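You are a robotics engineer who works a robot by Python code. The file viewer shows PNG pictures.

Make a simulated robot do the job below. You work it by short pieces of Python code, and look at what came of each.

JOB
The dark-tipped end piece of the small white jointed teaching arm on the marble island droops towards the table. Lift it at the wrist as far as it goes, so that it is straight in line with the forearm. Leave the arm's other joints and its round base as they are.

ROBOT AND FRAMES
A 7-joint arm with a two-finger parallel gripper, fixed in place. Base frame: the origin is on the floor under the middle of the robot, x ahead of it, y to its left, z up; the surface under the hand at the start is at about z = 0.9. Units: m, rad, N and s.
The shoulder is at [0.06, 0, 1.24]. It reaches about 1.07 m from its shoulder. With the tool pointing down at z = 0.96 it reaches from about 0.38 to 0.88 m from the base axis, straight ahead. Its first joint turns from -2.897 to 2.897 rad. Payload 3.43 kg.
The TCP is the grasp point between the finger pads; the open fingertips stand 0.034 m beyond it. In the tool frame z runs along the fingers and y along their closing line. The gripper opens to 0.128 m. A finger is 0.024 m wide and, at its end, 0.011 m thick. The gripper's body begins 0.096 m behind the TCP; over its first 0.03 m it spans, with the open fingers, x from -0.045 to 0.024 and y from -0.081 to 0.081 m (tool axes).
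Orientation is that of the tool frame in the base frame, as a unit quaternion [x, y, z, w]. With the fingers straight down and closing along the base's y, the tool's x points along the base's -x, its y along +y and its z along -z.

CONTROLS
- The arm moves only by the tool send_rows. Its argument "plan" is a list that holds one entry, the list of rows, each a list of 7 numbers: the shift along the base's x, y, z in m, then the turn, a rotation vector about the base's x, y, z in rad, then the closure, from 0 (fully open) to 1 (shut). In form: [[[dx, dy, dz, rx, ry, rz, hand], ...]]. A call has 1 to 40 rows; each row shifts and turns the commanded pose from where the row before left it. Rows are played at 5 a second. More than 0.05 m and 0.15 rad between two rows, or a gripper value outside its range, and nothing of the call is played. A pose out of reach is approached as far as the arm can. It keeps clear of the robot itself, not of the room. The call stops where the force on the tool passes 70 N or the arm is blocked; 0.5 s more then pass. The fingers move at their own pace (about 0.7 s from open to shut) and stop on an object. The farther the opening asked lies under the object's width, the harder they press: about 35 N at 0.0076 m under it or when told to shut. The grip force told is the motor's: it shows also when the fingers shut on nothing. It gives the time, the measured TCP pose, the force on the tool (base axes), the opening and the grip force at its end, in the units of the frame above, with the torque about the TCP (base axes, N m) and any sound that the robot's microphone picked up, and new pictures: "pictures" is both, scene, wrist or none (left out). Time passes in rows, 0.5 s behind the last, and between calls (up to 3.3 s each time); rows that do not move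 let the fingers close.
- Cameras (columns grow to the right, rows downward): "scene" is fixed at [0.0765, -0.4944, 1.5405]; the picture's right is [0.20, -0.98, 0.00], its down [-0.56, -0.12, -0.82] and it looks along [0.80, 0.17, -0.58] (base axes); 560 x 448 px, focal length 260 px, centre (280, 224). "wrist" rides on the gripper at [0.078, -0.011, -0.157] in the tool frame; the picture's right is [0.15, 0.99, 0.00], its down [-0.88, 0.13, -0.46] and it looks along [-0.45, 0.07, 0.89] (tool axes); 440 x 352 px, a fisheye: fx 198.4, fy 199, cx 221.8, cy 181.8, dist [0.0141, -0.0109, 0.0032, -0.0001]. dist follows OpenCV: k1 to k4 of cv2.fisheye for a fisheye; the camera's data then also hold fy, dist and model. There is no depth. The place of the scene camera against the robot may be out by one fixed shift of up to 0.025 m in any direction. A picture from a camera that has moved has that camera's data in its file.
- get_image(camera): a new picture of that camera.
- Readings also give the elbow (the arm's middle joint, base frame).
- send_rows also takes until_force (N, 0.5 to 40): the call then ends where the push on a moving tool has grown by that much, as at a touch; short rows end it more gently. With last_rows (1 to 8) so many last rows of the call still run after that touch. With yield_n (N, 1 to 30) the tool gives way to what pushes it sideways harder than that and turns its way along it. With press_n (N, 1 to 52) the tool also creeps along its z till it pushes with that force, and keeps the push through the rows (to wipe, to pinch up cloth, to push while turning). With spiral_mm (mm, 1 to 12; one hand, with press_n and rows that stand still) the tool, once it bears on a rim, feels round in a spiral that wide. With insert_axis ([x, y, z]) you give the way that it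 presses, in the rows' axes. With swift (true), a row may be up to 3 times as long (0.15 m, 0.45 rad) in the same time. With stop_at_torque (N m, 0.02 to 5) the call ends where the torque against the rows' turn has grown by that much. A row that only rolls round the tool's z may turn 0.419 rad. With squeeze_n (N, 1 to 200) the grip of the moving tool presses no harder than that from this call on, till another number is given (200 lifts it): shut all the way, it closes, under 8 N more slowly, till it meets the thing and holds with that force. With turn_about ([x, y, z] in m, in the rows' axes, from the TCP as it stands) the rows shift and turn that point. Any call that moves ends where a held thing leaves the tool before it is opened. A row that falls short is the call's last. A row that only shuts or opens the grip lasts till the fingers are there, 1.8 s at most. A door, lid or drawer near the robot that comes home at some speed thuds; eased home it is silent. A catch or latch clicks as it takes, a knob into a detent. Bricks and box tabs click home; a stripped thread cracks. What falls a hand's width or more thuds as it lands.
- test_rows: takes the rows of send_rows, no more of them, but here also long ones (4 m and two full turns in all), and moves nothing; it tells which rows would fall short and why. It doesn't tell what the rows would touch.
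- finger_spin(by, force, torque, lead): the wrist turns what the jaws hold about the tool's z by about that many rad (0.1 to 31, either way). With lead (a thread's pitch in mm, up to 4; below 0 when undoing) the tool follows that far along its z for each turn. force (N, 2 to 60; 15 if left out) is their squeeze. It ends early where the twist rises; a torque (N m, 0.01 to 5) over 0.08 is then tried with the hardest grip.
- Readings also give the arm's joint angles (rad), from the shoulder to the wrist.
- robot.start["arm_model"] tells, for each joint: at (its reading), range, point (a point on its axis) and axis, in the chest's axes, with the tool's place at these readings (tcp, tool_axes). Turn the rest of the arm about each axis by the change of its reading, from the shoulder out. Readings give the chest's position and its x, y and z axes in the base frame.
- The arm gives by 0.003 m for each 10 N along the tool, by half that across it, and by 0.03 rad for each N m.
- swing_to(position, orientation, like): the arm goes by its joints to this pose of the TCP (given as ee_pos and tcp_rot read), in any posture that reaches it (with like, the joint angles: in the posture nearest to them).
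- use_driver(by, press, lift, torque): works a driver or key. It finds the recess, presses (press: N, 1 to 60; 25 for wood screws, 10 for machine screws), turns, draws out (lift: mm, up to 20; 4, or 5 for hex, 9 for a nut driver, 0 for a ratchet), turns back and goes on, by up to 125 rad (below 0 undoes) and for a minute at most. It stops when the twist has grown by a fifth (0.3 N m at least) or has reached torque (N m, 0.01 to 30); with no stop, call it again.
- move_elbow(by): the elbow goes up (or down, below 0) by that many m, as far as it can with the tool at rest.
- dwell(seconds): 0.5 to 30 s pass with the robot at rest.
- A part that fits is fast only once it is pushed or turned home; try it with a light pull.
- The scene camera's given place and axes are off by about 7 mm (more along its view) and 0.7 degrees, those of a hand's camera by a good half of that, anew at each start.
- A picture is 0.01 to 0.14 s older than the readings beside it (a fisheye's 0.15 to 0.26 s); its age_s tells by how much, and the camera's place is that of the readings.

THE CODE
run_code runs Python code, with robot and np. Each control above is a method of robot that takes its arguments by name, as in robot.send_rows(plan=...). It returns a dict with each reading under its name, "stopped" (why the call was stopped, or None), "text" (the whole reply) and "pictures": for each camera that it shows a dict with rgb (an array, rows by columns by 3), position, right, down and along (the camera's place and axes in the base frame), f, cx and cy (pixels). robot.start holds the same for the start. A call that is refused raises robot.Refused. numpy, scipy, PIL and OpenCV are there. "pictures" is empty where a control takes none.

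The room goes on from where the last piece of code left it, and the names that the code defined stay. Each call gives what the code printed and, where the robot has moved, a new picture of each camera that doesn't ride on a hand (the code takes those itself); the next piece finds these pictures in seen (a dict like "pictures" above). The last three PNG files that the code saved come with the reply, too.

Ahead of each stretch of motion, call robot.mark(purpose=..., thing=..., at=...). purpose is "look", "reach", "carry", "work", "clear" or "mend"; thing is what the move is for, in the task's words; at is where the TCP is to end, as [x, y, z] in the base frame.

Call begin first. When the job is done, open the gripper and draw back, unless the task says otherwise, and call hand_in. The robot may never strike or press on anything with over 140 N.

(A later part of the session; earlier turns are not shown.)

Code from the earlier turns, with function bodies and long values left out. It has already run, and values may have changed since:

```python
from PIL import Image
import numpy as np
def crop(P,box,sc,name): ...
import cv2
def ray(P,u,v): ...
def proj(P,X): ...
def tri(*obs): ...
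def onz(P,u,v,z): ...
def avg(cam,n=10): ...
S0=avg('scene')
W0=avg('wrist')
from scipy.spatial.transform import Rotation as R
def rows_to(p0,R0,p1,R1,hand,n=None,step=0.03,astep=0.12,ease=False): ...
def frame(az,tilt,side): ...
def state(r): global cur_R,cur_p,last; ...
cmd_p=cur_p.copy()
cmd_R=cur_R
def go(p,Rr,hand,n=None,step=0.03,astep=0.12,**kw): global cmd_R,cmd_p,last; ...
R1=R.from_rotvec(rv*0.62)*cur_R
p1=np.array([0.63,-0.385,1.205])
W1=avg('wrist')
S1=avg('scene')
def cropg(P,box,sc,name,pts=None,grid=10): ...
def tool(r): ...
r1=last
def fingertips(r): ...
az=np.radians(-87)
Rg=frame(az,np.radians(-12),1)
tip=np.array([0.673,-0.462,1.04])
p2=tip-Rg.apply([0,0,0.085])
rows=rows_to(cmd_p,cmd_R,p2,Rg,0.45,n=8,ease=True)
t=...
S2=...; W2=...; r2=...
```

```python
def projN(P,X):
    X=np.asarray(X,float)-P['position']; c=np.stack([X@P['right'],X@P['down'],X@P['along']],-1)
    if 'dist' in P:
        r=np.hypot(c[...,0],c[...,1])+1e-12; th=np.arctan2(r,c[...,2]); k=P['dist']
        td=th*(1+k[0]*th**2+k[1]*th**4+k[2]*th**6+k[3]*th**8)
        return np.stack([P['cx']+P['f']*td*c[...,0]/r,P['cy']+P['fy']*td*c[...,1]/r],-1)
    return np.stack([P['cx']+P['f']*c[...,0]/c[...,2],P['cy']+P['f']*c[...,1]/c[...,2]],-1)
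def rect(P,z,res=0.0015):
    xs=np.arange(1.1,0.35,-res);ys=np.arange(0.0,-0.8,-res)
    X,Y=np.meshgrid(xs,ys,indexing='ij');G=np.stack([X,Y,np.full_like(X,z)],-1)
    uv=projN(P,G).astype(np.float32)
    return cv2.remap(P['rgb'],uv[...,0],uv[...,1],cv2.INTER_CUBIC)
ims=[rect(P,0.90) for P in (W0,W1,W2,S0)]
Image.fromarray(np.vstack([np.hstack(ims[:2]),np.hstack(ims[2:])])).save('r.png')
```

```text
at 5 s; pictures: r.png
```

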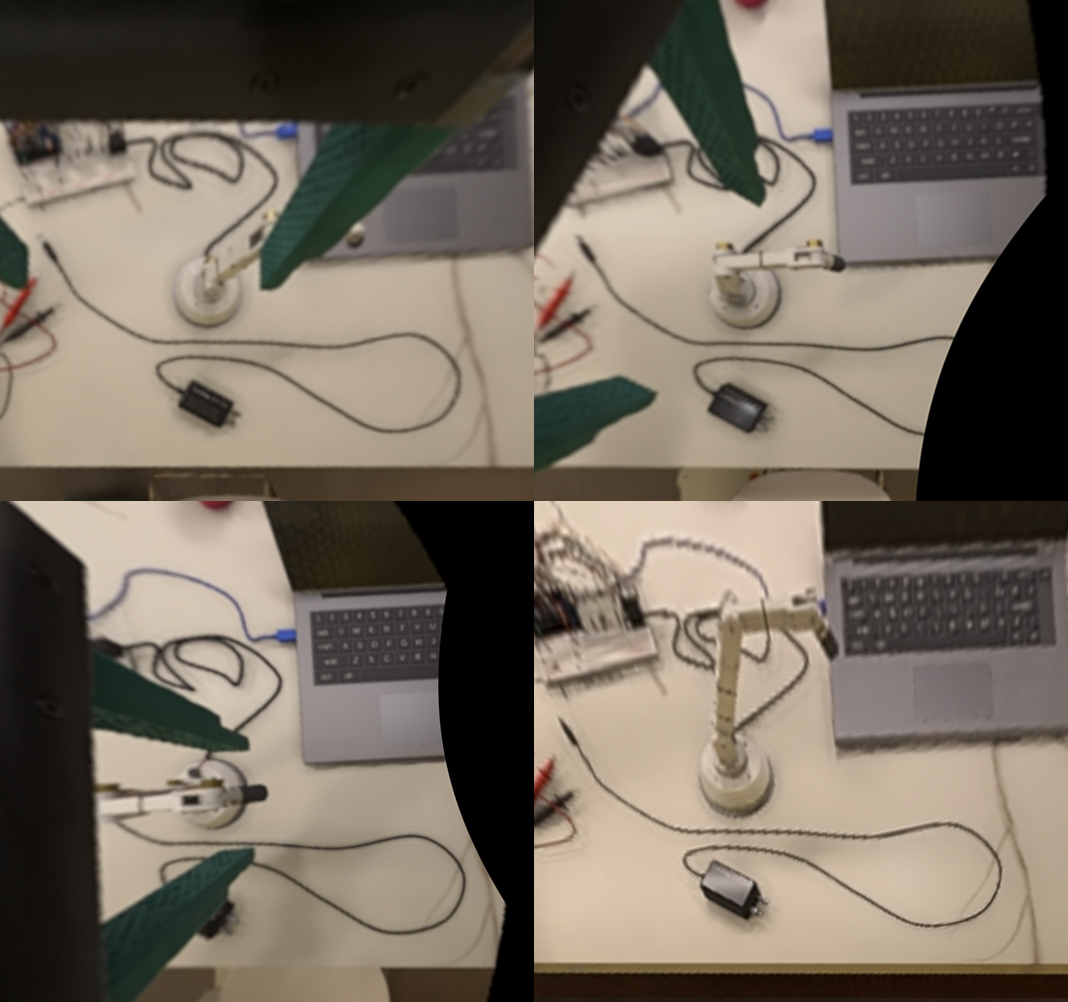

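```python
from scipy.optimize import least_squares
res=0.001
def rectg(P,z):
    xs=1.1-res*np.arange(750);ys=-res*np.arange(800)
    X,Y=np.meshgrid(xs,ys,indexing='ij');G=np.stack([X,Y,np.full_like(X,z)],-1)
    uv=projN(P,G).astype(np.float32)
    g=cv2.remap(P['rgb'],uv[...,0],uv[...,1],cv2.INTER_CUBIC).astype(np.float32).mean(2)
    g=np.log(g+10);return cv2.GaussianBlur(g,(0,0),1.5)-cv2.GaussianBlur(g,(0,0),10)
views={'W0':W0,'W1':W1,'W2':W2,'S':S0}
def match(ref,xy,z,names,h=22,sr=32):
    Rf=rectg(views[ref],z);i=int(round((1.1-xy[0])/res));j=int(round(-xy[1]/res))
    T=Rf[i-h:i+h+1,j-h:j+h+1];out={ref:projN(views[ref],[1.1-i*res,-j*res,z])};sc={}
    for n in names:
        G=rectg(views[n],z);s=sr if n=='S' else 12
        i0=max(i-h-s,0);j0=max(j-h-s,0)
        M=cv2.matchTemplate(G[i0:i+h+s+1,j0:j+h+s+1],T,cv2.TM_CCOEFF_NORMED)
        a,b=np.unravel_index(M.argmax(),M.shape);sc[n]=(round(float(M.max()),2),a+i0+h-i,b+j0+h-j)
        if M.max()>0.7: out[n]=projN(views[n],[1.1-(a+i0+h)*res,-(b+j0+h)*res,z])
    print(xy,sc);return out
def rp(u,v): return (1.1-v*0.0015,-u*0.0015)
L=[]
L.append((match('W0',rp(50,248),0.904,['W1','S']),0.904))
L.append((match('W0',rp(162,368),0.902,['W1','S']),0.902))
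L.append((match('W0',rp(272,183),0.902,['W1','W2','S']),0.902))
L.append((match('W0',rp(183,183),0.902,['W2']),0.902))
L.append((match('W0',rp(172,143),0.902,['W2']),0.902))
L.append((match('W0',rp(135,205),0.90,['W1','S']),0.90))
L.append((match('W0',rp(458,360),0.902,['W2','S'],h=35),0.902))
L.append((match('W0',rp(390,425),0.902,['W2','S'],h=45),0.902))
L.append((match('W2',rp(140,72),0.902,['S']),0.902))
L.append((match('W2',rp(285,134),0.908,['W1'],h=16),None))
L.append((match('W2',rp(322,172),0.918,['W1','S'],h=20),None))
L.append((match('W2',rp(322,118),0.918,['W1','S'],h=20),None))
L.append((match('W2',rp(400,150),0.918,['W1','S'],h=22),None))
L.append((match('W0',rp(22,305),0.905,['W1','S'],h=14),None))
L.append((match('W0',rp(42,318),0.905,['W1','S'],h=20),None))
```

```text
(0.7280000000000001, -0.075) {'W1': (0.97, np.int64(-1), np.int64(7)), 'S': (0.93, np.int64(-26), np.int64(-21))}
(0.548, -0.243) {'W1': (0.95, np.int64(2), np.int64(5)), 'S': (0.95, np.int64(-15), np.int64(-10))}
(0.8255000000000001, -0.40800000000000003) {'W1': (0.95, np.int64(3), np.int64(8)), 'W2': (0.95, np.int64(2), np.int64(8)), 'S': (0.93, np.int64(-28), np.int64(-4))}
(0.8255000000000001, -0.2745) {'W2': (0.48, np.int64(-3), np.int64(-3))}
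(0.8855000000000001, -0.258) {'W2': (0.81, np.int64(3), np.int64(8))}
(0.7925000000000001, -0.2025) {'W1': (0.96, np.int64(2), np.int64(9)), 'S': (0.99, np.int64(-27), np.int64(-14))}
(0.56, -0.687) {'W2': (0.29, np.int64(0), np.int64(12)), 'S': (0.94, np.int64(-13), np.int64(12))}
(0.4625, -0.585) {'W2': (0.99, np.int64(0), np.int64(10)), 'S': (0.95, np.int64(-8), np.int64(8))}
(0.9920000000000001, -0.21) {'S': (0.32, np.int64(-14), np.int64(-6))}
(0.899, -0.4275) {'W1': (0.98, np.int64(2), np.int64(0))}
(0.8420000000000001, -0.483) {'W1': (0.99, np.int64(3), np.int64(-1)), 'S': (0.89, np.int64(-31), np.int64(-9))}
(0.923, -0.483) {'W1': (0.99, np.int64(3), np.int64(0)), 'S': (0.84, np.int64(-32), np.int64(-9))}
(0.8750000000000001, -0.6) {'W1': (0.97, np.int64(4), np.int64(0)), 'S': (0.77, np.int64(-32), np.int64(-25))}
(0.6425000000000001, -0.033) {'W1': (0.95, np.int64(4), np.int64(3)), 'S': (0.92, np.int64(-24), np.int64(-19))}
(0.623, -0.063) {'W1': (0.97, np.int64(1), np.int64(4)), 'S': (0.89, np.int64(-21), np.int64(-20))}
at 5 s; pictures: none, as the robot has not moved
```

```python
cropg(W2,(170,135,280,195),9,'a.png',grid=5)
cropg(S0,(172,175,255,205),12,'b.png',grid=5)
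cropg(S1,(250,185,310,228),14,'c.png',grid=5)
p0,R0=tool(robot.start)
mount_t=R0.inv().apply(W0['position']-p0);mount_R=R0.inv()*R.from_matrix(np.c_[W0['right'],W0['down'],W0['along']])
for Wk,rk in((W1,r1),(W2,r2)):
    pk,Rk=tool(rk);print(Rk.inv().apply(Wk['position']-pk),mount_t,((Rk.inv()*R.from_matrix(np.c_[Wk['right'],Wk['down'],Wk['along']]))*mount_R.inv()).as_rotvec())
print((tool(r1)[1]*R1.inv()).as_rotvec(),(tool(r2)[1]*Rg.inv()).as_rotvec())
am=robot.start['arm_model']
def fk(q):
    p=np.array(am['tcp']);Rr=R.from_matrix(np.array(am['tool_axes']).T)
    for i in range(6,-1,-1):
        a=np.array(am['axis'][i]);a/=np.linalg.norm(a);Q=R.from_rotvec(a*(q[i]-am['at'][i]));c=np.array(am['point'][i])
        p=c+Q.apply(p-c);Rr=Q*Rr
    return p+[0.06,0,1.24],Rr
for rk,pc,Rc in((robot.start,p0,R0),(r1,p1,R1),(r2,p2,Rg)):
    p,Rr=fk(rk['joint angles']);print(p-pc,(Rr*Rc.inv()).as_rotvec())
```

```text
[ 0.07763822 -0.01201962 -0.15759117] [ 0.0783 -0.0106 -0.1574] [0.00068201 0.00164077 0.000471  ]
[ 0.07770288 -0.01054451 -0.15585854] [ 0.0783 -0.0106 -0.1574] [-0.00250425 -0.00038251  0.00014815]
[ 0.00162576 -0.00386594 -0.00357279] [-0.00243247 -0.00257369 -0.00141887]
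[-0.00017697  0.00012215 -0.00041742] [-0.00206379  0.00088254 -0.00027816]
[-0.00209883 -0.00238073  0.00029783] [ 0.0016857  -0.00233437 -0.00356022]
[ 1.26765235e-03  1.91328912e-03 -8.43096537e-05] [-0.00154073 -0.00053748 -0.00215021]
at 5 s; pictures: a.png, b.png, c.png
```

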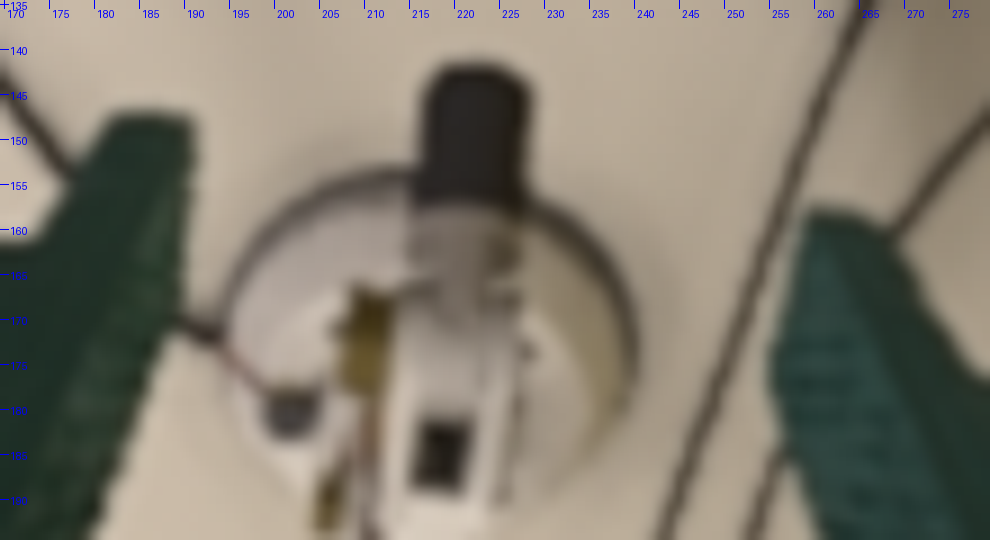

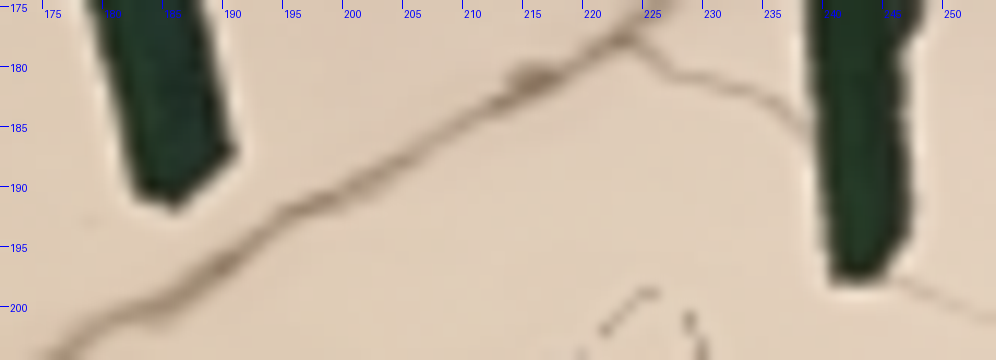

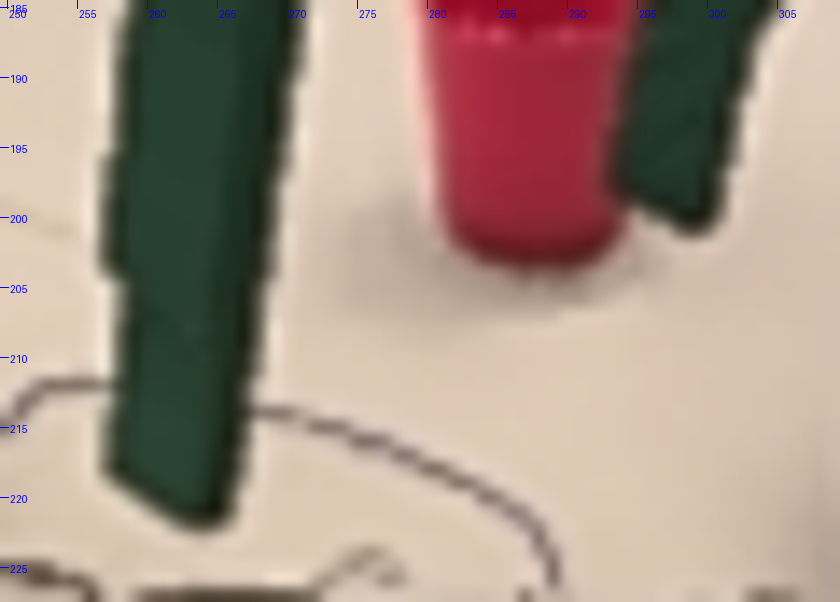

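```python
poses={}
for n,rk in(('W0',robot.start),('W1',r1),('W2',r2)):
    p,Rr=fk(rk['joint angles']);pr,Rq=tool(rk)
    poses[n]=((p*0.6+pr*0.4),R.from_rotvec((Rq*Rr.inv()).as_rotvec()*0.4)*Rr,rk['grip_width'])
mt=np.array([0.0779,-0.011,-0.157])
def mkcam(base,pos,Rc):
    M=Rc.as_matrix();P=dict(base);P.update(position=pos,right=M[:,0],down=M[:,1],along=M[:,2]);return P
S_R=R.from_matrix(np.c_[S0['right'],S0['down'],S0['along']])
free={ # name: obs
 'wpot':{'W1':(169.5,106.5),'W2':(210.2,172)},
 'epot':{'W0':(158.7,178.6),'W1':(194,154.3)},
 'slot':{'W1':(182.7,115),'W2':(218,189.4),'S':(297.7,228.4)},
 'tie':{'W1':(192.3,133.3),'W2':(215.2,206.9),'S':(286.9,228.0)},
 'dark':{'W2':(221.9,149.9),'W1':(176.4,88.5),'S':(309.2,239.6),'W0':(120.8,163)},
 'screw1':{'W0':(198.8,140.8),'W1':(228.2,142.5),'S':(253.0,269.0)},
 'screw2':{'W0':(183,140),'W1':(220.8,126),'S':(267,270.5),'W2':(228,173.4)},
 'epin':{'S':(274.1,231.5),'W1':(210.2,147)},
}
pts=[(dict(o),z) for o,z in L if len(o)>1]
pts[-3][0].pop('S',None);pts[-4][0].pop('S',None);pts[-5][0].pop('S',None)
names=[f't{i}' for i in range(len(pts))]+list(free)
pts+=[(o,None) for o in free.values()]
# finger features: (cam,pose,tool xyz fn,uv); hw half width, th thickness
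FF=[('W0','W0',(1,-1,0),(164.3,144.5)),('W0','W0',(1,1,0),(284.3,161.3)),('W0','W0',(-1,1,0),(279.2,180.5)),('W0','W0',(-1,-1,0),(163.3,163)),
    ('W2','W2',(1,-1,0),(191.3,147.5)),('W2','W2',(1,1,0),(259.3,157.2)),('W2','W2',(-1,1,0),(254.8,177)),
    ('S','W0',(1,1,0),(186,192.2)),('S','W0',(-1,1,0),(191.2,187.3)),('S','W0',(1,-1,0),(240.7,198)),('S','W0',(1,-1,1),(245,198.2)),('S','W0',(-1,-1,1),(247.4,193.8)),
    ('S','W1',(-1,1,1),(256.8,218.8)),('S','W1',(1,1,1),(263.5,222.8)),('S','W1',(-1,-1,0),(292.8,198.5)),('S','W1',(1,-1,0),(299,201.8)),
    ('S','W2',(1,1,1),(317.3,239.6))]
def unpack(x):
    o=0;c={}
    def take(n):
        nonlocal o;o+=n;return x[o-n:o]
    mr,mtt,sr,stt=take(3),take(3),take(3),take(3);hw,th,zt=take(3);pri=[mr/0.006,mtt/0.003,sr/0.012,stt/0.015,[(hw-0.011)/0.001,(th-0.009)/0.002]]
    tp={}
    for n,(p,Rr,w) in poses.items():
        dr,dp=take(3),take(3);pri+=[dr/0.002,dp/0.0008]
        tp[n]=(p+dp,R.from_rotvec(dr)*Rr,w)
        c[n]=mkcam(views[n],tp[n][0]+tp[n][1].apply(mt+mtt),tp[n][1]*mount_R*R.from_rotvec(mr))
    c['S']=mkcam(S0,S0['position']+stt,R.from_rotvec(sr)*S_R)
    X=take(3*len(pts)).reshape(-1,3)
    return c,tp,X,hw,th,zt,np.concatenate(pri)
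def resid(x,v=False):
    c,tp,X,hw,th,zt,pri=unpack(x);r=[pri]
    for nm,(o,z),Xi in zip(names,pts,X):
        for n,uv in o.items():
            e=projN(c[n],Xi)-uv;r.append(e/0.5)
            if v:print(nm,n,e.round(1),end=' | ')
        if v:print(Xi.round(4))
        if z is not None:r.append([(Xi[2]-(z-0.9+zt))/0.001])
    for cn,pn,(sx,sy,o),uv in FF:
        p,Rr,w=tp[pn];e=projN(c[cn],p+Rr.apply([sx*hw,sy*(w/2+o*th),0.034]))-uv;r.append(e/0.6)
        if v:print(cn,pn,sx,sy,o,e.round(1))
    return np.concatenate(r)
def solve():
    x0=np.concatenate([np.zeros(12),[0.011,0.009,0.9],np.zeros(6*len(poses))]+[tri(*[(views[n],*uv) for n,uv in o.items()])[0] for o,z in pts])
    return least_squares(resid,x0,loss='soft_l1',x_scale=0.01)
sol=solve();resid(sol.x,True);print(sol.x[:15].round(4));print(sol.x[15:33].round(4).reshape(-1,6))
```

```text
t0 W0 [0.2 0.5] | t0 W1 [ 0.3 -0.2] | t0 S [0.2 0.1] | [ 0.731  -0.0788  0.9037]
t1 W0 [0.3 0. ] | t1 W1 [-0.2 -0.3] | t1 S [0.  0.1] | [ 0.5503 -0.247   0.902 ]
t2 W0 [ 0.1 -0.2] | t2 W1 [ 0.2 -0. ] | t2 W2 [-0.2 -0.2] | t2 S [-0.  -0.1] | [ 0.8285 -0.4121  0.9018]
t3 W0 [ 0.3 -0.1] | t3 W2 [-0.1 -0.2] | [ 0.8864 -0.2613  0.902 ]
t4 W0 [-0.  0.] | t4 W1 [0.1 0.1] | t4 S [ 0.2 -0.1] | [ 0.7943 -0.2064  0.8996]
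t5 W0 [-0.3 -0.3] | t5 S [-0.1 -0.3] | [ 0.563  -0.6958  0.9014]
t6 W0 [-0.2 -0.5] | t6 W2 [ 0.  -0.1] | t6 S [-0.1 -0.3] | [ 0.4637 -0.5928  0.9014]
t7 W2 [ 0. -0.] | t7 W1 [-0.  0.] | [ 0.9035 -0.4239  0.9084]
t8 W2 [ 0.1 -0. ] | t8 W1 [-0.   0.1] | [ 0.8475 -0.4784  0.915 ]
t9 W2 [ 0.2 -0. ] | t9 W1 [-0.2  0.1] | [ 0.9284 -0.4789  0.9172]
t10 W2 [ 0.2 -0. ] | t10 W1 [-0.1  0.2] | [ 0.8811 -0.5976  0.9152]
t11 W0 [-0.3 -0.2] | t11 W1 [-0.2 -0.1] | t11 S [-0.7 -0.3] | [ 0.6406 -0.0426  0.9135]
t12 W0 [0.1 0.1] | t12 W1 [ 0.1 -0.3] | t12 S [ 0.  -0.1] | [ 0.6241 -0.0688  0.9086]
wpot W1 [ 0.3 -0.5] | wpot W2 [-0.5  0.2] | [ 0.6867 -0.4429  1.0742]
epot W0 [-0.1 -0.5] | epot W1 [-0.2  0.2] | [ 0.6842 -0.3586  1.0745]
slot W1 [-0.2  0.1] | slot W2 [0.  0.2] | slot S [0.2 0.8] | [ 0.673  -0.425   1.0818]
tie W1 [-0.1  0.2] | tie W2 [0.1 0. ] | tie S [0.1 0.2] | [ 0.671  -0.3943  1.0817]
dark W2 [ 0.5 -0.1] | dark W1 [-0.3  0.9] | dark S [0.1 0.6] | dark W0 [-0.1  0.2] | [ 0.6757 -0.4595  1.0456]
screw1 W0 [0.  0.5] | screw1 W1 [0.3 0. ] | screw1 S [0.3 0.2] | [ 0.6397 -0.296   0.9288]
screw2 W0 [-0.3  0.4] | screw2 W1 [0.1 0.1] | screw2 S [-0.1  0.5] | screw2 W2 [-0.   0.1] | [ 0.6435 -0.339   0.9261]
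epin S [0.6 0.2] | epin W1 [0.  0.3] | [ 0.6552 -0.362   1.0758]
W0 W0 1 -1 0 [-0.1 -0.4]
W0 W0 1 1 0 [0.2 0.3]
W0 W0 -1 1 0 [ 0.1 -0.7]
W0 W0 -1 -1 0 [0.1 0.6]
W2 W2 1 -1 0 [ 0.3 -0.1]
W2 W2 1 1 0 [-0.4  0.1]
W2 W2 -1 1 0 [-0.4 -0.9]
S W0 1 1 0 [ 0.5 -0.4]
S W0 -1 1 0 [-0.1  0.1]
S W0 1 -1 0 [-0.6 -0.2]
S W0 1 -1 1 [-0.4  0.1]
S W0 -1 -1 1 [ 0.2 -0.3]
S W1 -1 1 1 [-0.1 -0.2]
S W1 1 1 1 [0.1 0.3]
S W1 -1 -1 0 [-0.8 -0.6]
S W1 1 -1 0 [-0.5 -0.3]
S W2 1 1 1 [0.4 0.1]
[ 0.0031 -0.0016 -0.0048 -0.0039 -0.0018 -0.0013 -0.0093  0.011  -0.0038
  0.0127  0.004  -0.0178  0.0109  0.0101  0.8997]
[[-0.0002  0.0002 -0.0009 -0.0002 -0.0004 -0.    ]
 [-0.0001 -0.0008  0.0027  0.0009  0.0002 -0.    ]
 [-0.0005  0.0009 -0.0009 -0.0005  0.0001  0.0001]]
at 5 s; pictures: none, as the robot has not moved
```

```python
C,TP,X,hw,th,zt,_=unpack(sol.x)
az=np.radians(-85.5);f=np.array([np.cos(az),np.sin(az),0]);up=np.array([0,0,1.]);ax=np.cross(f,up)
O=np.array([0.6744,-0.4439,1.0745])
for nm,Xi in zip(names,X):
    if nm in free:print(nm,((Xi-O)@np.c_[f,ax,up]*1000).round(1))
def onplane(P,u,v,off=0):
    o,d=ray(P,u,v);t=(off-(o-O)@ax)/(d@ax);return ((o+t*d-O)@np.c_[f,up]*1000).round(1)
print('wrist pin',onplane(C['S'],303.9,233.3,0.009),'elbow pin',onplane(C['S'],274.1,231.5,0.012),'shoulder',onplane(C['S'],259.8,260,0.013))
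def side(P,off=0,sc=8000,fr=(-0.10,0.06),zr=(-0.06,0.03),name=None,pts=()):
    from PIL import ImageDraw
    a=np.arange(fr[0],fr[1],1/sc);b=np.arange(zr[1],zr[0],-1/sc);A,B=np.meshgrid(a,b)
    G=O+A[...,None]*f+B[...,None]*up+off*ax;uv=projN(P,G).astype(np.float32)
    im=Image.fromarray(cv2.remap(P['rgb'],uv[...,0],uv[...,1],cv2.INTER_CUBIC));d=ImageDraw.Draw(im)
    for s in np.arange(-0.2,0.1,0.01):
        for t in np.arange(-0.2,0.1,0.01):
            x=(s-fr[0])*sc;y=(zr[1]-t)*sc;c=(255,0,0) if abs(s)<1e-6 or abs(t)<1e-6 else (0,0,255);d.ellipse([x-1.5,y-1.5,x+1.5,y+1.5],fill=c)
    if name:im.save(name)
    return im
side(C['S'],0,name='a.png',sc=7000);side(C['S'],0.009,name='b.png',sc=7000)
```

```text
wpot [ -0.  -12.3  -0.3]
epot [-84.3 -16.4   0. ]
slot [-19.   -0.1   7.3]
tie [-49.7  -0.5   7.2]
dark [ 15.7  -0.1 -28.9]
screw1 [-150.1   23.  -145.7]
screw2 [-107.    22.6 -148.4]
epin [-83.2  12.7   1.3]
wrist pin [-1.2  1.4] elbow pin [-84.8   1.5] shoulder [-130.  -113.2]
at 5 s; pictures: a.png, b.png
```

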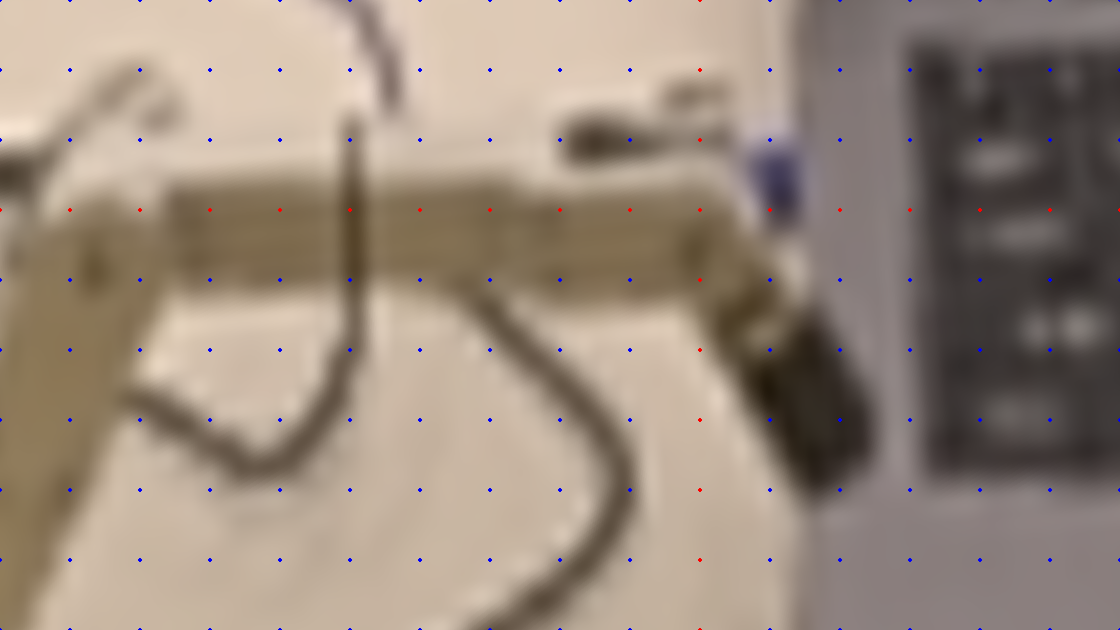

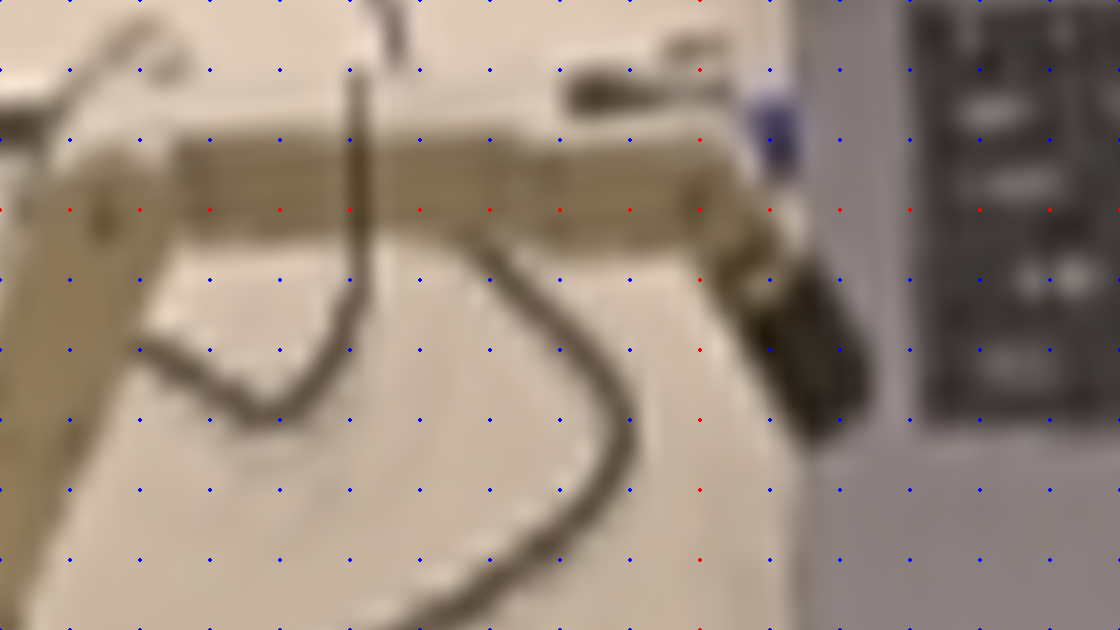

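```python
Wax=O+(-0.0006)*f+0.0006*up
t0=np.radians(-14);Rg=frame(az,t0,1)
dark=O+0.0157*f-0.0289*up
pg=dark+Rg.apply([0.0045,0,-0.019])
print(pg,Rg.apply([1,0,0]),(pg-Wax)@Rg.apply([1,0,0]))
def arc(p,Rr,c,ang,n,hand,w=None):
    w=np.ones(n) if w is None else np.array(w,float);w=w/w.sum();rows=[];pp=np.array(p)
    for k in w:
        Q=R.from_rotvec(ax*ang*k);pn=c+Q.apply(pp-c);rows.append([*map(float,pn-pp),*map(float,ax*ang*k),hand]);pp=pn
    return rows,pp,R.from_rotvec(ax*ang)*Rr
rows=rows_to(cmd_p,cmd_R,pg,Rg,0.72,n=6,ease=True)
t=robot.test_rows(plan=[rows+arc(pg,Rg,Wax,np.radians(66),16,0.72)[0]]);print(t['text'])
if 'every row' in t['text']:
    robot.mark(purpose='reach',thing='dark-tipped end piece of the teaching arm',at=[float(v) for v in pg])
    r3=go(pg,Rg,0.72,n=6)
    W3=avg('wrist');S3=avg('scene')
    print(fk(r3['joint angles'])[0]-pg,tool(r3)[0]-pg,(tool(r3)[1]*Rg.inv()).as_rotvec())
    cropg(W3,(170,120,280,230),9,'a.png',grid=5)
    cropg(S3,(250,195,350,290),10,'b.png',grid=5)
```

```text
[ 0.67633502 -0.46848682  1.06294697] [ 0.07612853 -0.96730463 -0.2419219 ] 0.0274525162584889
every row is in reach
time_s: 6.6
ee_pos: [0.6786, -0.4679, 1.0626]
tcp_rot: [0.729, -0.674, -0.09, -0.084]
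contact_force: [0.1, 0.0, 0.7]
torque: [0.03, 0.0, 0.02]
grip_width: 0.0359
grip_force: 0.0
joint angles: [0.524, 1.702, 1.831, 0.396, -1.719, -1.798, -2.539]
elbow: [0.4141, -0.2501, 1.2853]
joints allow a turn about the tool's z of: [5.585, -0.349]
chest position: [0.0599, -0.0002, 1.2407]
chest axes: [[1.0, -0.0003, 0.0], [0.0003, 1.0, 0.0001], [0.0, -0.0001, 1.0]]
[0.00214689 0.00078635 0.00058787] [ 0.00226498  0.00058682 -0.00034697] [ 0.00247148 -0.00096043 -0.00031787]
at 7 s; pictures: scene, a.png, b.png
```

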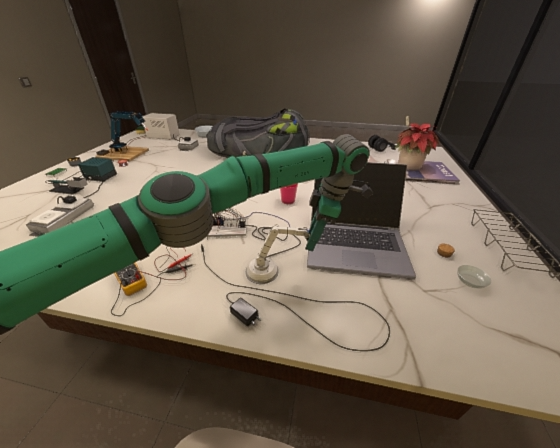

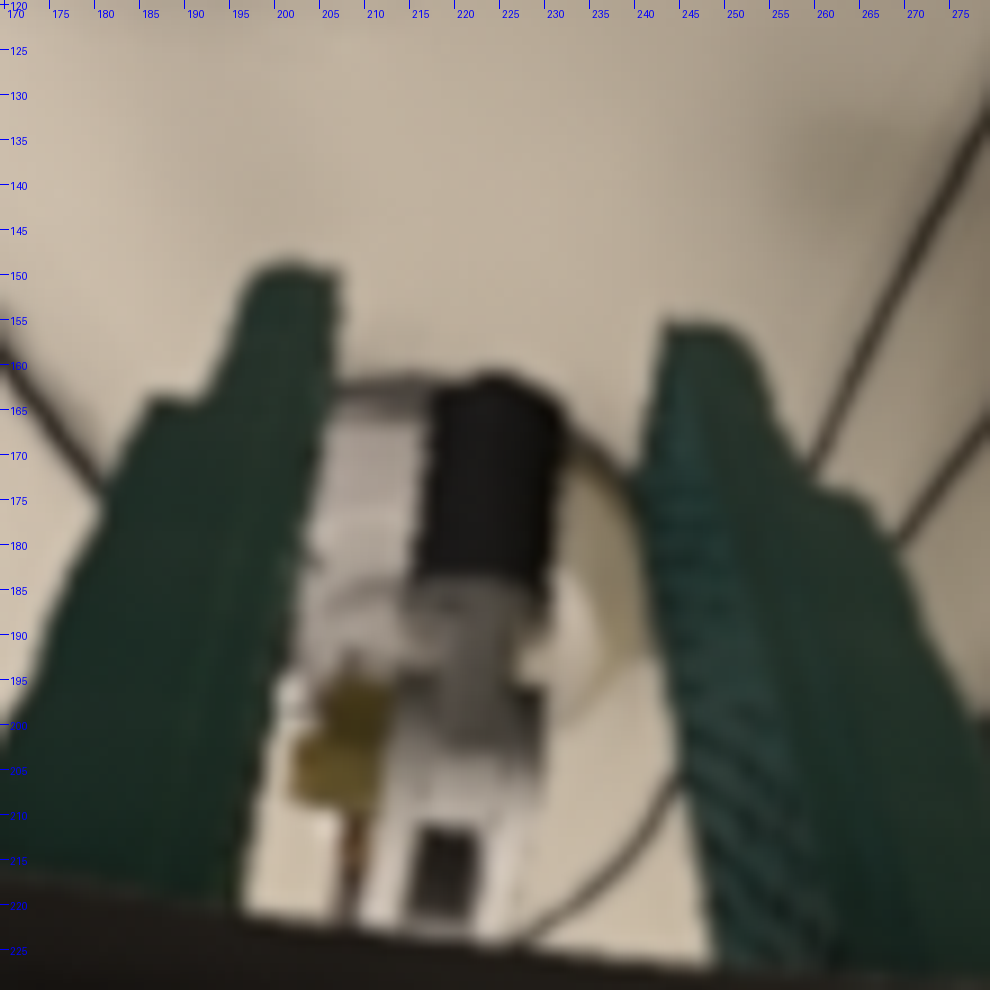

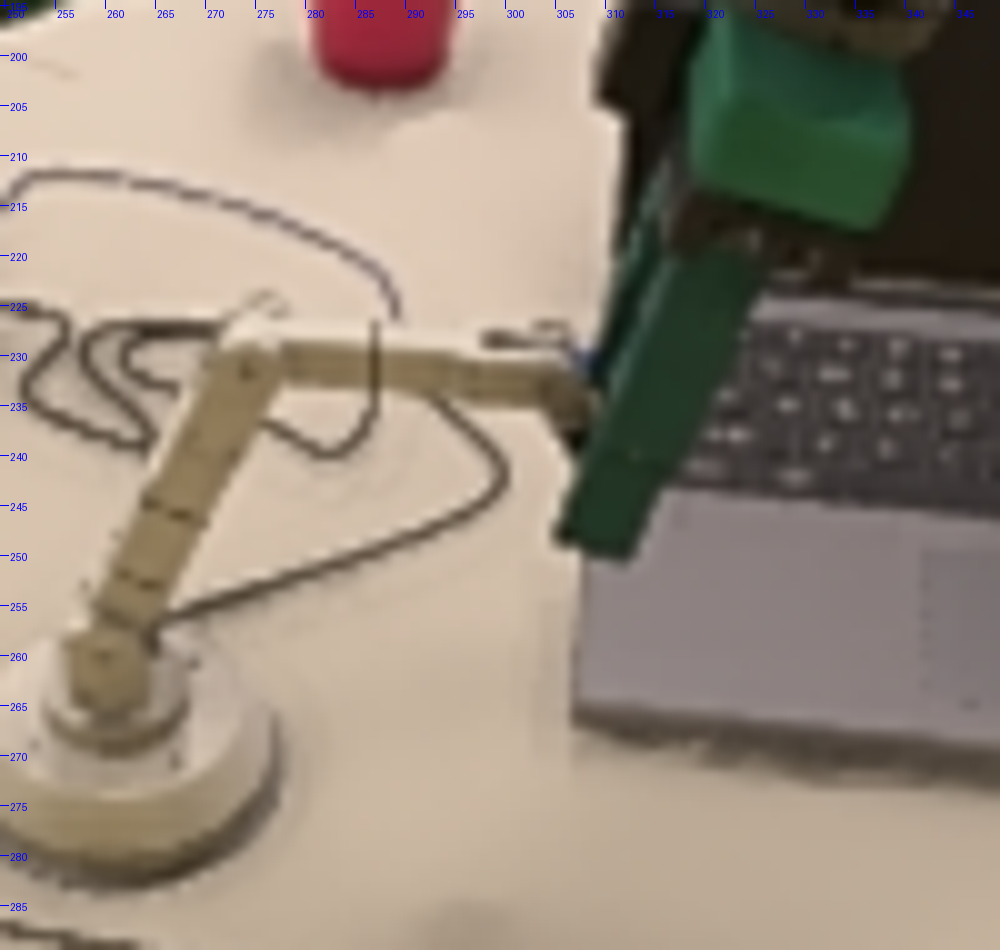

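```python
def addpose(n,rk,Wk):
    p,Rr=fk(rk['joint angles']);pr,Rq=tool(rk)
    poses[n]=((p*0.6+pr*0.4),R.from_rotvec((Rq*Rr.inv()).as_rotvec()*0.4)*Rr,rk['grip_width']);views[n]=Wk
addpose('W3',r3,W3)
free['dark']['W3']=(223.6,173.0)
free['wpot']['W3']=(208.0,202.3)
FF+=[('W3','W3',(1,-1,0),(207.4,149.5)),('W3','W3',(1,1,0),(243.1,155.1)),('S','W3',(-1,1,1),(304.7,248.7)),('S','W3',(1,1,1),(312.4,250.8))]
for xy,z,hh in((rp(272,183),0.902,22),(rp(172,143),0.902,22),(rp(390,425),0.902,45),(rp(322,172),0.916,20),(rp(400,150),0.916,20),(rp(285,134),0.908,16),(rp(140,72),0.902,22)):
    o=match('W2',xy,z,['W3'],h=hh)
    if len(o)>1: pts.append((o,z));names.append('u')
sol=solve();resid(sol.x,True);print(sol.x[:15].round(4));print(sol.x[15:39].round(4).reshape(-1,6))
C,TP,X,hw,th,zt,_=unpack(sol.x)
p3,R3,_w=TP['W3']
for nm,Xi in zip(names,X):
    if nm in free:print(nm,((Xi-O)@np.c_[f,ax,up]*1000).round(1),'tool',(R3.inv().apply(Xi-p3)*1000).round(1))
print('wrist pin',onplane(C['S'],303.9,233.3,0.009),'elbow pin',onplane(C['S'],274.1,231.5,0.012))
```

```text
(0.8255000000000001, -0.40800000000000003) {'W3': (0.99, np.int64(0), np.int64(0))}
(0.8855000000000001, -0.258) {'W3': (0.97, np.int64(1), np.int64(2))}
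(0.4625, -0.585) {'W3': (0.99, np.int64(-2), np.int64(0))}
(0.8420000000000001, -0.483) {'W3': (0.99, np.int64(0), np.int64(0))}
(0.8750000000000001, -0.6) {'W3': (0.57, np.int64(0), np.int64(-2))}
(0.899, -0.4275) {'W3': (0.99, np.int64(1), np.int64(-1))}
(0.9920000000000001, -0.21) {'W3': (0.99, np.int64(3), np.int64(3))}
t0 W0 [0.2 0.5] | t0 W1 [ 0.3 -0.2] | t0 S [0.2 0.1] | [ 0.7307 -0.0785  0.9034]
t1 W0 [ 0.4 -0. ] | t1 W1 [-0.2 -0.3] | t1 S [0.  0.1] | [ 0.5502 -0.247   0.9017]
t2 W0 [ 0.1 -0.2] | t2 W1 [0.3 0. ] | t2 W2 [-0.2 -0.3] | t2 S [-0.1 -0.1] | [ 0.8286 -0.4116  0.9016]
t3 W0 [ 0.3 -0.2] | t3 W2 [-0.1 -0.3] | [ 0.8862 -0.2605  0.9017]
t4 W0 [-0.  0.] | t4 W1 [0.1 0.1] | t4 S [ 0.2 -0.1] | [ 0.7942 -0.206   0.8993]
t5 W0 [-0.3 -0.3] | t5 S [-0.1 -0.3] | [ 0.5636 -0.6961  0.901 ]
t6 W0 [-0.1 -0.5] | t6 W2 [ 0.1 -0.1] | t6 S [-0.1 -0.4] | [ 0.4642 -0.5929  0.9011]
t7 W2 [ 0. -0.] | t7 W1 [-0.  0.] | [ 0.9028 -0.4235  0.9095]
t8 W2 [ 0. -0.] | t8 W1 [-0.  0.] | [ 0.8471 -0.478   0.9161]
t9 W2 [ 0.1 -0. ] | t9 W1 [-0.1  0.1] | [ 0.9277 -0.4783  0.9185]
t10 W2 [ 0.2 -0. ] | t10 W1 [-0.2  0.2] | [ 0.8804 -0.5965  0.9172]
t11 W0 [-0.3 -0.2] | t11 W1 [-0.2 -0.1] | t11 S [-0.6 -0.3] | [ 0.6402 -0.0425  0.9133]
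t12 W0 [0.1 0.1] | t12 W1 [ 0.1 -0.2] | t12 S [ 0.  -0.1] | [ 0.6238 -0.0687  0.9084]
wpot W1 [ 0.4 -0.4] | wpot W2 [-0.6 -0. ] | wpot W3 [0.  0.1] | [ 0.687  -0.4424  1.0737]
epot W0 [-0.1 -0.5] | epot W1 [-0.2  0.2] | [ 0.6843 -0.3583  1.0743]
slot W1 [-0.2  0.1] | slot W2 [0.  0.2] | slot S [0.2 0.7] | [ 0.6731 -0.4248  1.0818]
tie W1 [-0.1  0.1] | tie W2 [0.1 0. ] | tie S [0.1 0.2] | [ 0.671  -0.3942  1.0816]
dark W2 [0.1 0.3] | dark W1 [-0.5  1.3] | dark S [-0.   0.3] | dark W0 [-0.1  0.5] | dark W3 [ 0.7 -0.4] | [ 0.6764 -0.4589  1.0461]
screw1 W0 [0.1 0.5] | screw1 W1 [0.3 0. ] | screw1 S [0.3 0.2] | [ 0.6397 -0.2959  0.9285]
screw2 W0 [-0.3  0.4] | screw2 W1 [0.1 0.1] | screw2 S [-0.1  0.5] | screw2 W2 [-0.  0.] | [ 0.6435 -0.3389  0.9261]
epin S [0.5 0.2] | epin W1 [0.  0.3] | [ 0.6553 -0.3618  1.0757]
u W2 [0.1 0.1] | u W3 [-0.  -0.1] | [ 0.83   -0.4026  0.9014]
u W2 [ 0.1 -0.1] | u W3 [-0.1  0.1] | [ 0.8889 -0.2516  0.9014]
u W2 [-0.1 -0.1] | u W3 [0.1 0.1] | [ 0.4647 -0.5827  0.9014]
u W2 [ 0.1 -0. ] | u W3 [-0.1  0. ] | [ 0.8465 -0.4783  0.9154]
u W2 [0.2 0.3] | u W3 [-0.2 -0.3] | [ 0.9037 -0.4218  0.9074]
u W2 [ 0.2 -0.1] | u W3 [-0.2  0.1] | [ 0.9966 -0.2026  0.9014]
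W0 W0 1 -1 0 [-0.2 -0.5]
W0 W0 1 1 0 [0.2 0.5]
W0 W0 -1 1 0 [-0.  -0.5]
W0 W0 -1 -1 0 [0.  0.6]
W2 W2 1 -1 0 [ 0.2 -0.1]
W2 W2 1 1 0 [-0.5  0.2]
W2 W2 -1 1 0 [-0.5 -0.7]
S W0 1 1 0 [ 0.6 -0.4]
S W0 -1 1 0 [-0.1  0.1]
S W0 1 -1 0 [-0.6 -0.2]
S W0 1 -1 1 [-0.6  0.1]
S W0 -1 -1 1 [ 0.1 -0.3]
S W1 -1 1 1 [-0.1 -0.3]
S W1 1 1 1 [0.2 0.2]
S W1 -1 -1 0 [-0.8 -0.7]
S W1 1 -1 0 [-0.5 -0.3]
S W2 1 1 1 [ 0.2 -0. ]
W3 W3 1 -1 0 [0.7 0.2]
W3 W3 1 1 0 [-0.3 -0.3]
S W3 -1 1 1 [0.5 0.4]
S W3 1 1 1 [0.2 0.3]
[ 0.0033 -0.0013 -0.0062 -0.0039 -0.0017 -0.0011 -0.0095  0.0116 -0.0027
  0.0131  0.0035 -0.0174  0.011   0.0098  0.8994]
[[-0.      0.0002 -0.0006 -0.0002 -0.0003 -0.0001]
 [ 0.     -0.0007  0.003   0.0011  0.0004 -0.0001]
 [-0.0004  0.0014  0.     -0.0002  0.0006 -0.0001]
 [-0.0001 -0.0006 -0.0011 -0.0004 -0.0007  0.0003]]
wpot [ -0.5 -12.7  -0.8] tool [-27.  -10.9  -3.7]
epot [-84.5 -16.5  -0.2] tool [-108.7  -14.7   16.3]
slot [-19.1  -0.2   7.3] tool [-47.1   1.6  -7. ]
tie [-49.8  -0.6   7.1] tool [-76.9   1.3   0.7]
dark [ 15.1  -0.8 -28.4] tool [-5.2  1.1 19.2]
screw1 [-150.3   23.  -146. ] tool [-136.7   25.2  173.7]
screw2 [-107.1   22.6 -148.4] tool [-94.3  24.8 165.5]
epin [-83.3  12.6   1.2] tool [-107.9   14.5   14.6]
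wrist pin [-1.3  1.4] elbow pin [-84.9   1.4]
at 7 s; pictures: none, as the robot has not moved
```

```python
robot.mark(purpose='reach',thing='dark-tipped end piece of the teaching arm',at=[float(v) for v in pg+ax*0.0008])
d=ax*0.0008
rows=[[*map(float,d),0,0,0,1.0]]+[[0,0,0,0,0,0,1.0]]*3
r4=robot.send_rows(plan=[rows],squeeze_n=8);print(r4['text']);cmd_p=cmd_p+d
W4=avg('wrist');S4=avg('scene')
print(fk(r4['joint angles'])[0]-cmd_p,tool(r4)[0]-cmd_p)
cropg(W4,(170,120,280,230),9,'a.png',grid=5)
cropg(S4,(250,195,350,290),10,'b.png',grid=5)
```

```text
time_s: 9.4
ee_pos: [0.6762, -0.4663, 1.0638]
tcp_rot: [0.73, -0.672, -0.091, -0.084]
contact_force: [-0.5, -0.3, -0.1]
mean force: [0.06, -0.52, 0.37]
torque: [0.05, 0.04, 0.06]
grip_width: 0.0157
grip_force: 8.7
joint angles: [0.508, 1.705, 1.826, 0.438, -1.719, -1.796, -2.564]
elbow: [0.4182, -0.2396, 1.2873]
joints allow a turn about the tool's z of: [5.585, -0.349]
chest position: [0.0596, -0.0002, 1.2407]
chest axes: [[1.0, 0.0016, 0.0001], [-0.0016, 1.0, 0.0001], [-0.0001, -0.0001, 1.0]]
[ 8.80864647e-05  6.57350071e-04 -6.33899023e-04] [0.00066251 0.00224959 0.00085303]
at 9 s; pictures: scene, a.png, b.png
```

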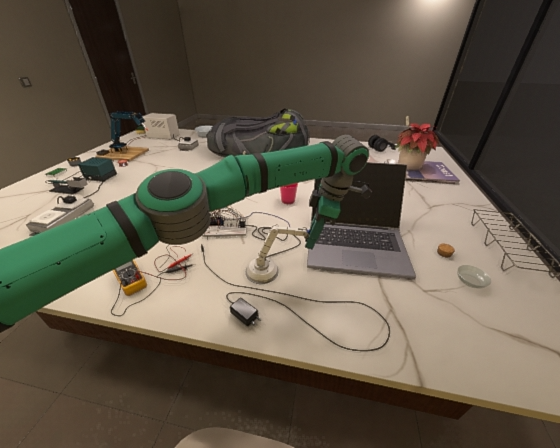

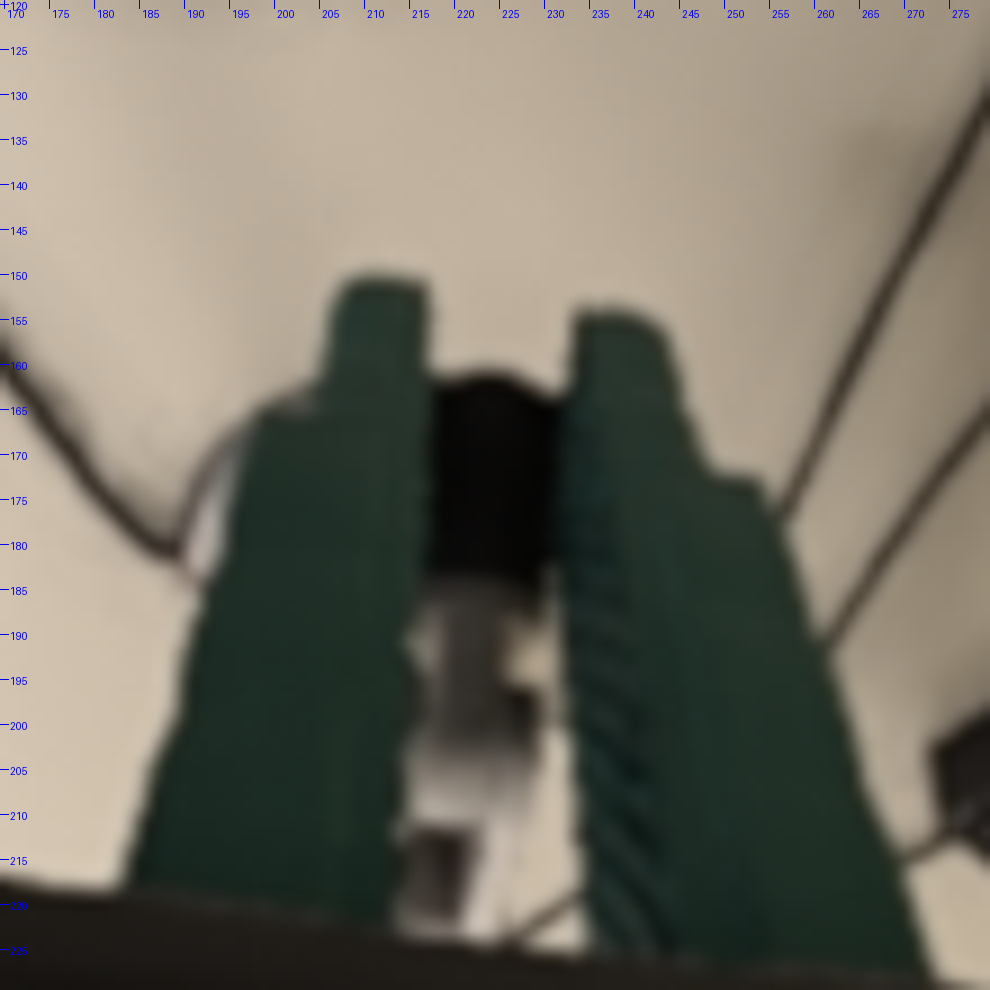

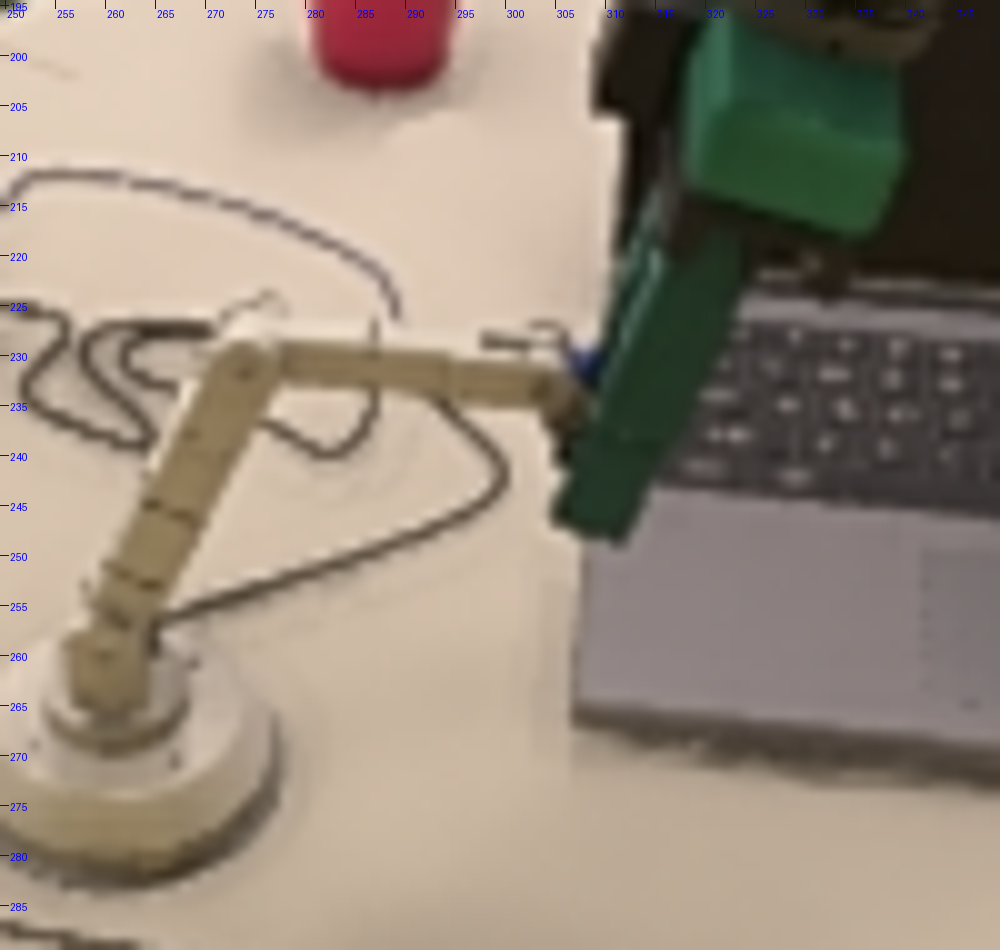

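```python
Wax=O+(-0.0008)*f+0.0002*up
ang1=np.radians(46)
rows,pe,Re=arc(cmd_p,cmd_R,Wax,ang1,14,1.0,w=[0.4,0.7]+[1]*10+[0.7,0.4])
pend=arc(cmd_p,cmd_R,Wax,np.radians(63),14,1.0)[1]
robot.mark(purpose='work',thing='dark-tipped end piece of the teaching arm',at=[float(v) for v in pend])
r5=robot.send_rows(plan=[rows]);print(r5['text']);cmd_p,cmd_R=pe,Re
W5=avg('wrist');S5=avg('scene')
print(fk(r5['joint angles'])[0]-cmd_p,tool(r5)[0]-cmd_p,(tool(r5)[1]*cmd_R.inv()).as_rotvec())
cropg(W5,(170,120,280,230),9,'a.png',grid=5)
cropg(S5,(240,195,340,290),10,'b.png',grid=5)
def SC(Sk):
    P=dict(C['S']);P['rgb']=Sk['rgb'];return P
side(SC(S5),0.009,name='c.png',sc=7000)
```

```text
time_s: 12.7
ee_pos: [0.6746, -0.4691, 1.0837]
tcp_rot: [0.705, -0.655, 0.201, 0.184]
contact_force: [-0.1, 0.1, 0.4]
torque: [0.02, 0.09, -0.08]
grip_width: 0.0158
grip_force: 9.0
joint angles: [-0.12, 1.682, 1.581, 1.344, -1.84, -1.052, -2.829]
elbow: [0.493, 0.0093, 1.2898]
joints allow a turn about the tool's z of: [5.76, -0.175]
chest position: [0.06, -0.0001, 1.2407]
chest axes: [[1.0, -0.0001, 0.0], [0.0001, 1.0, 0.0], [0.0, 0.0, 1.0]]
[-2.01343797e-03  2.69264584e-04  8.80606358e-06] [-0.00099081  0.00012705 -0.0011521 ] [ 0.00689729 -0.00335105 -0.00393516]
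at 13 s; pictures: scene, a.png, b.png, c.png
```

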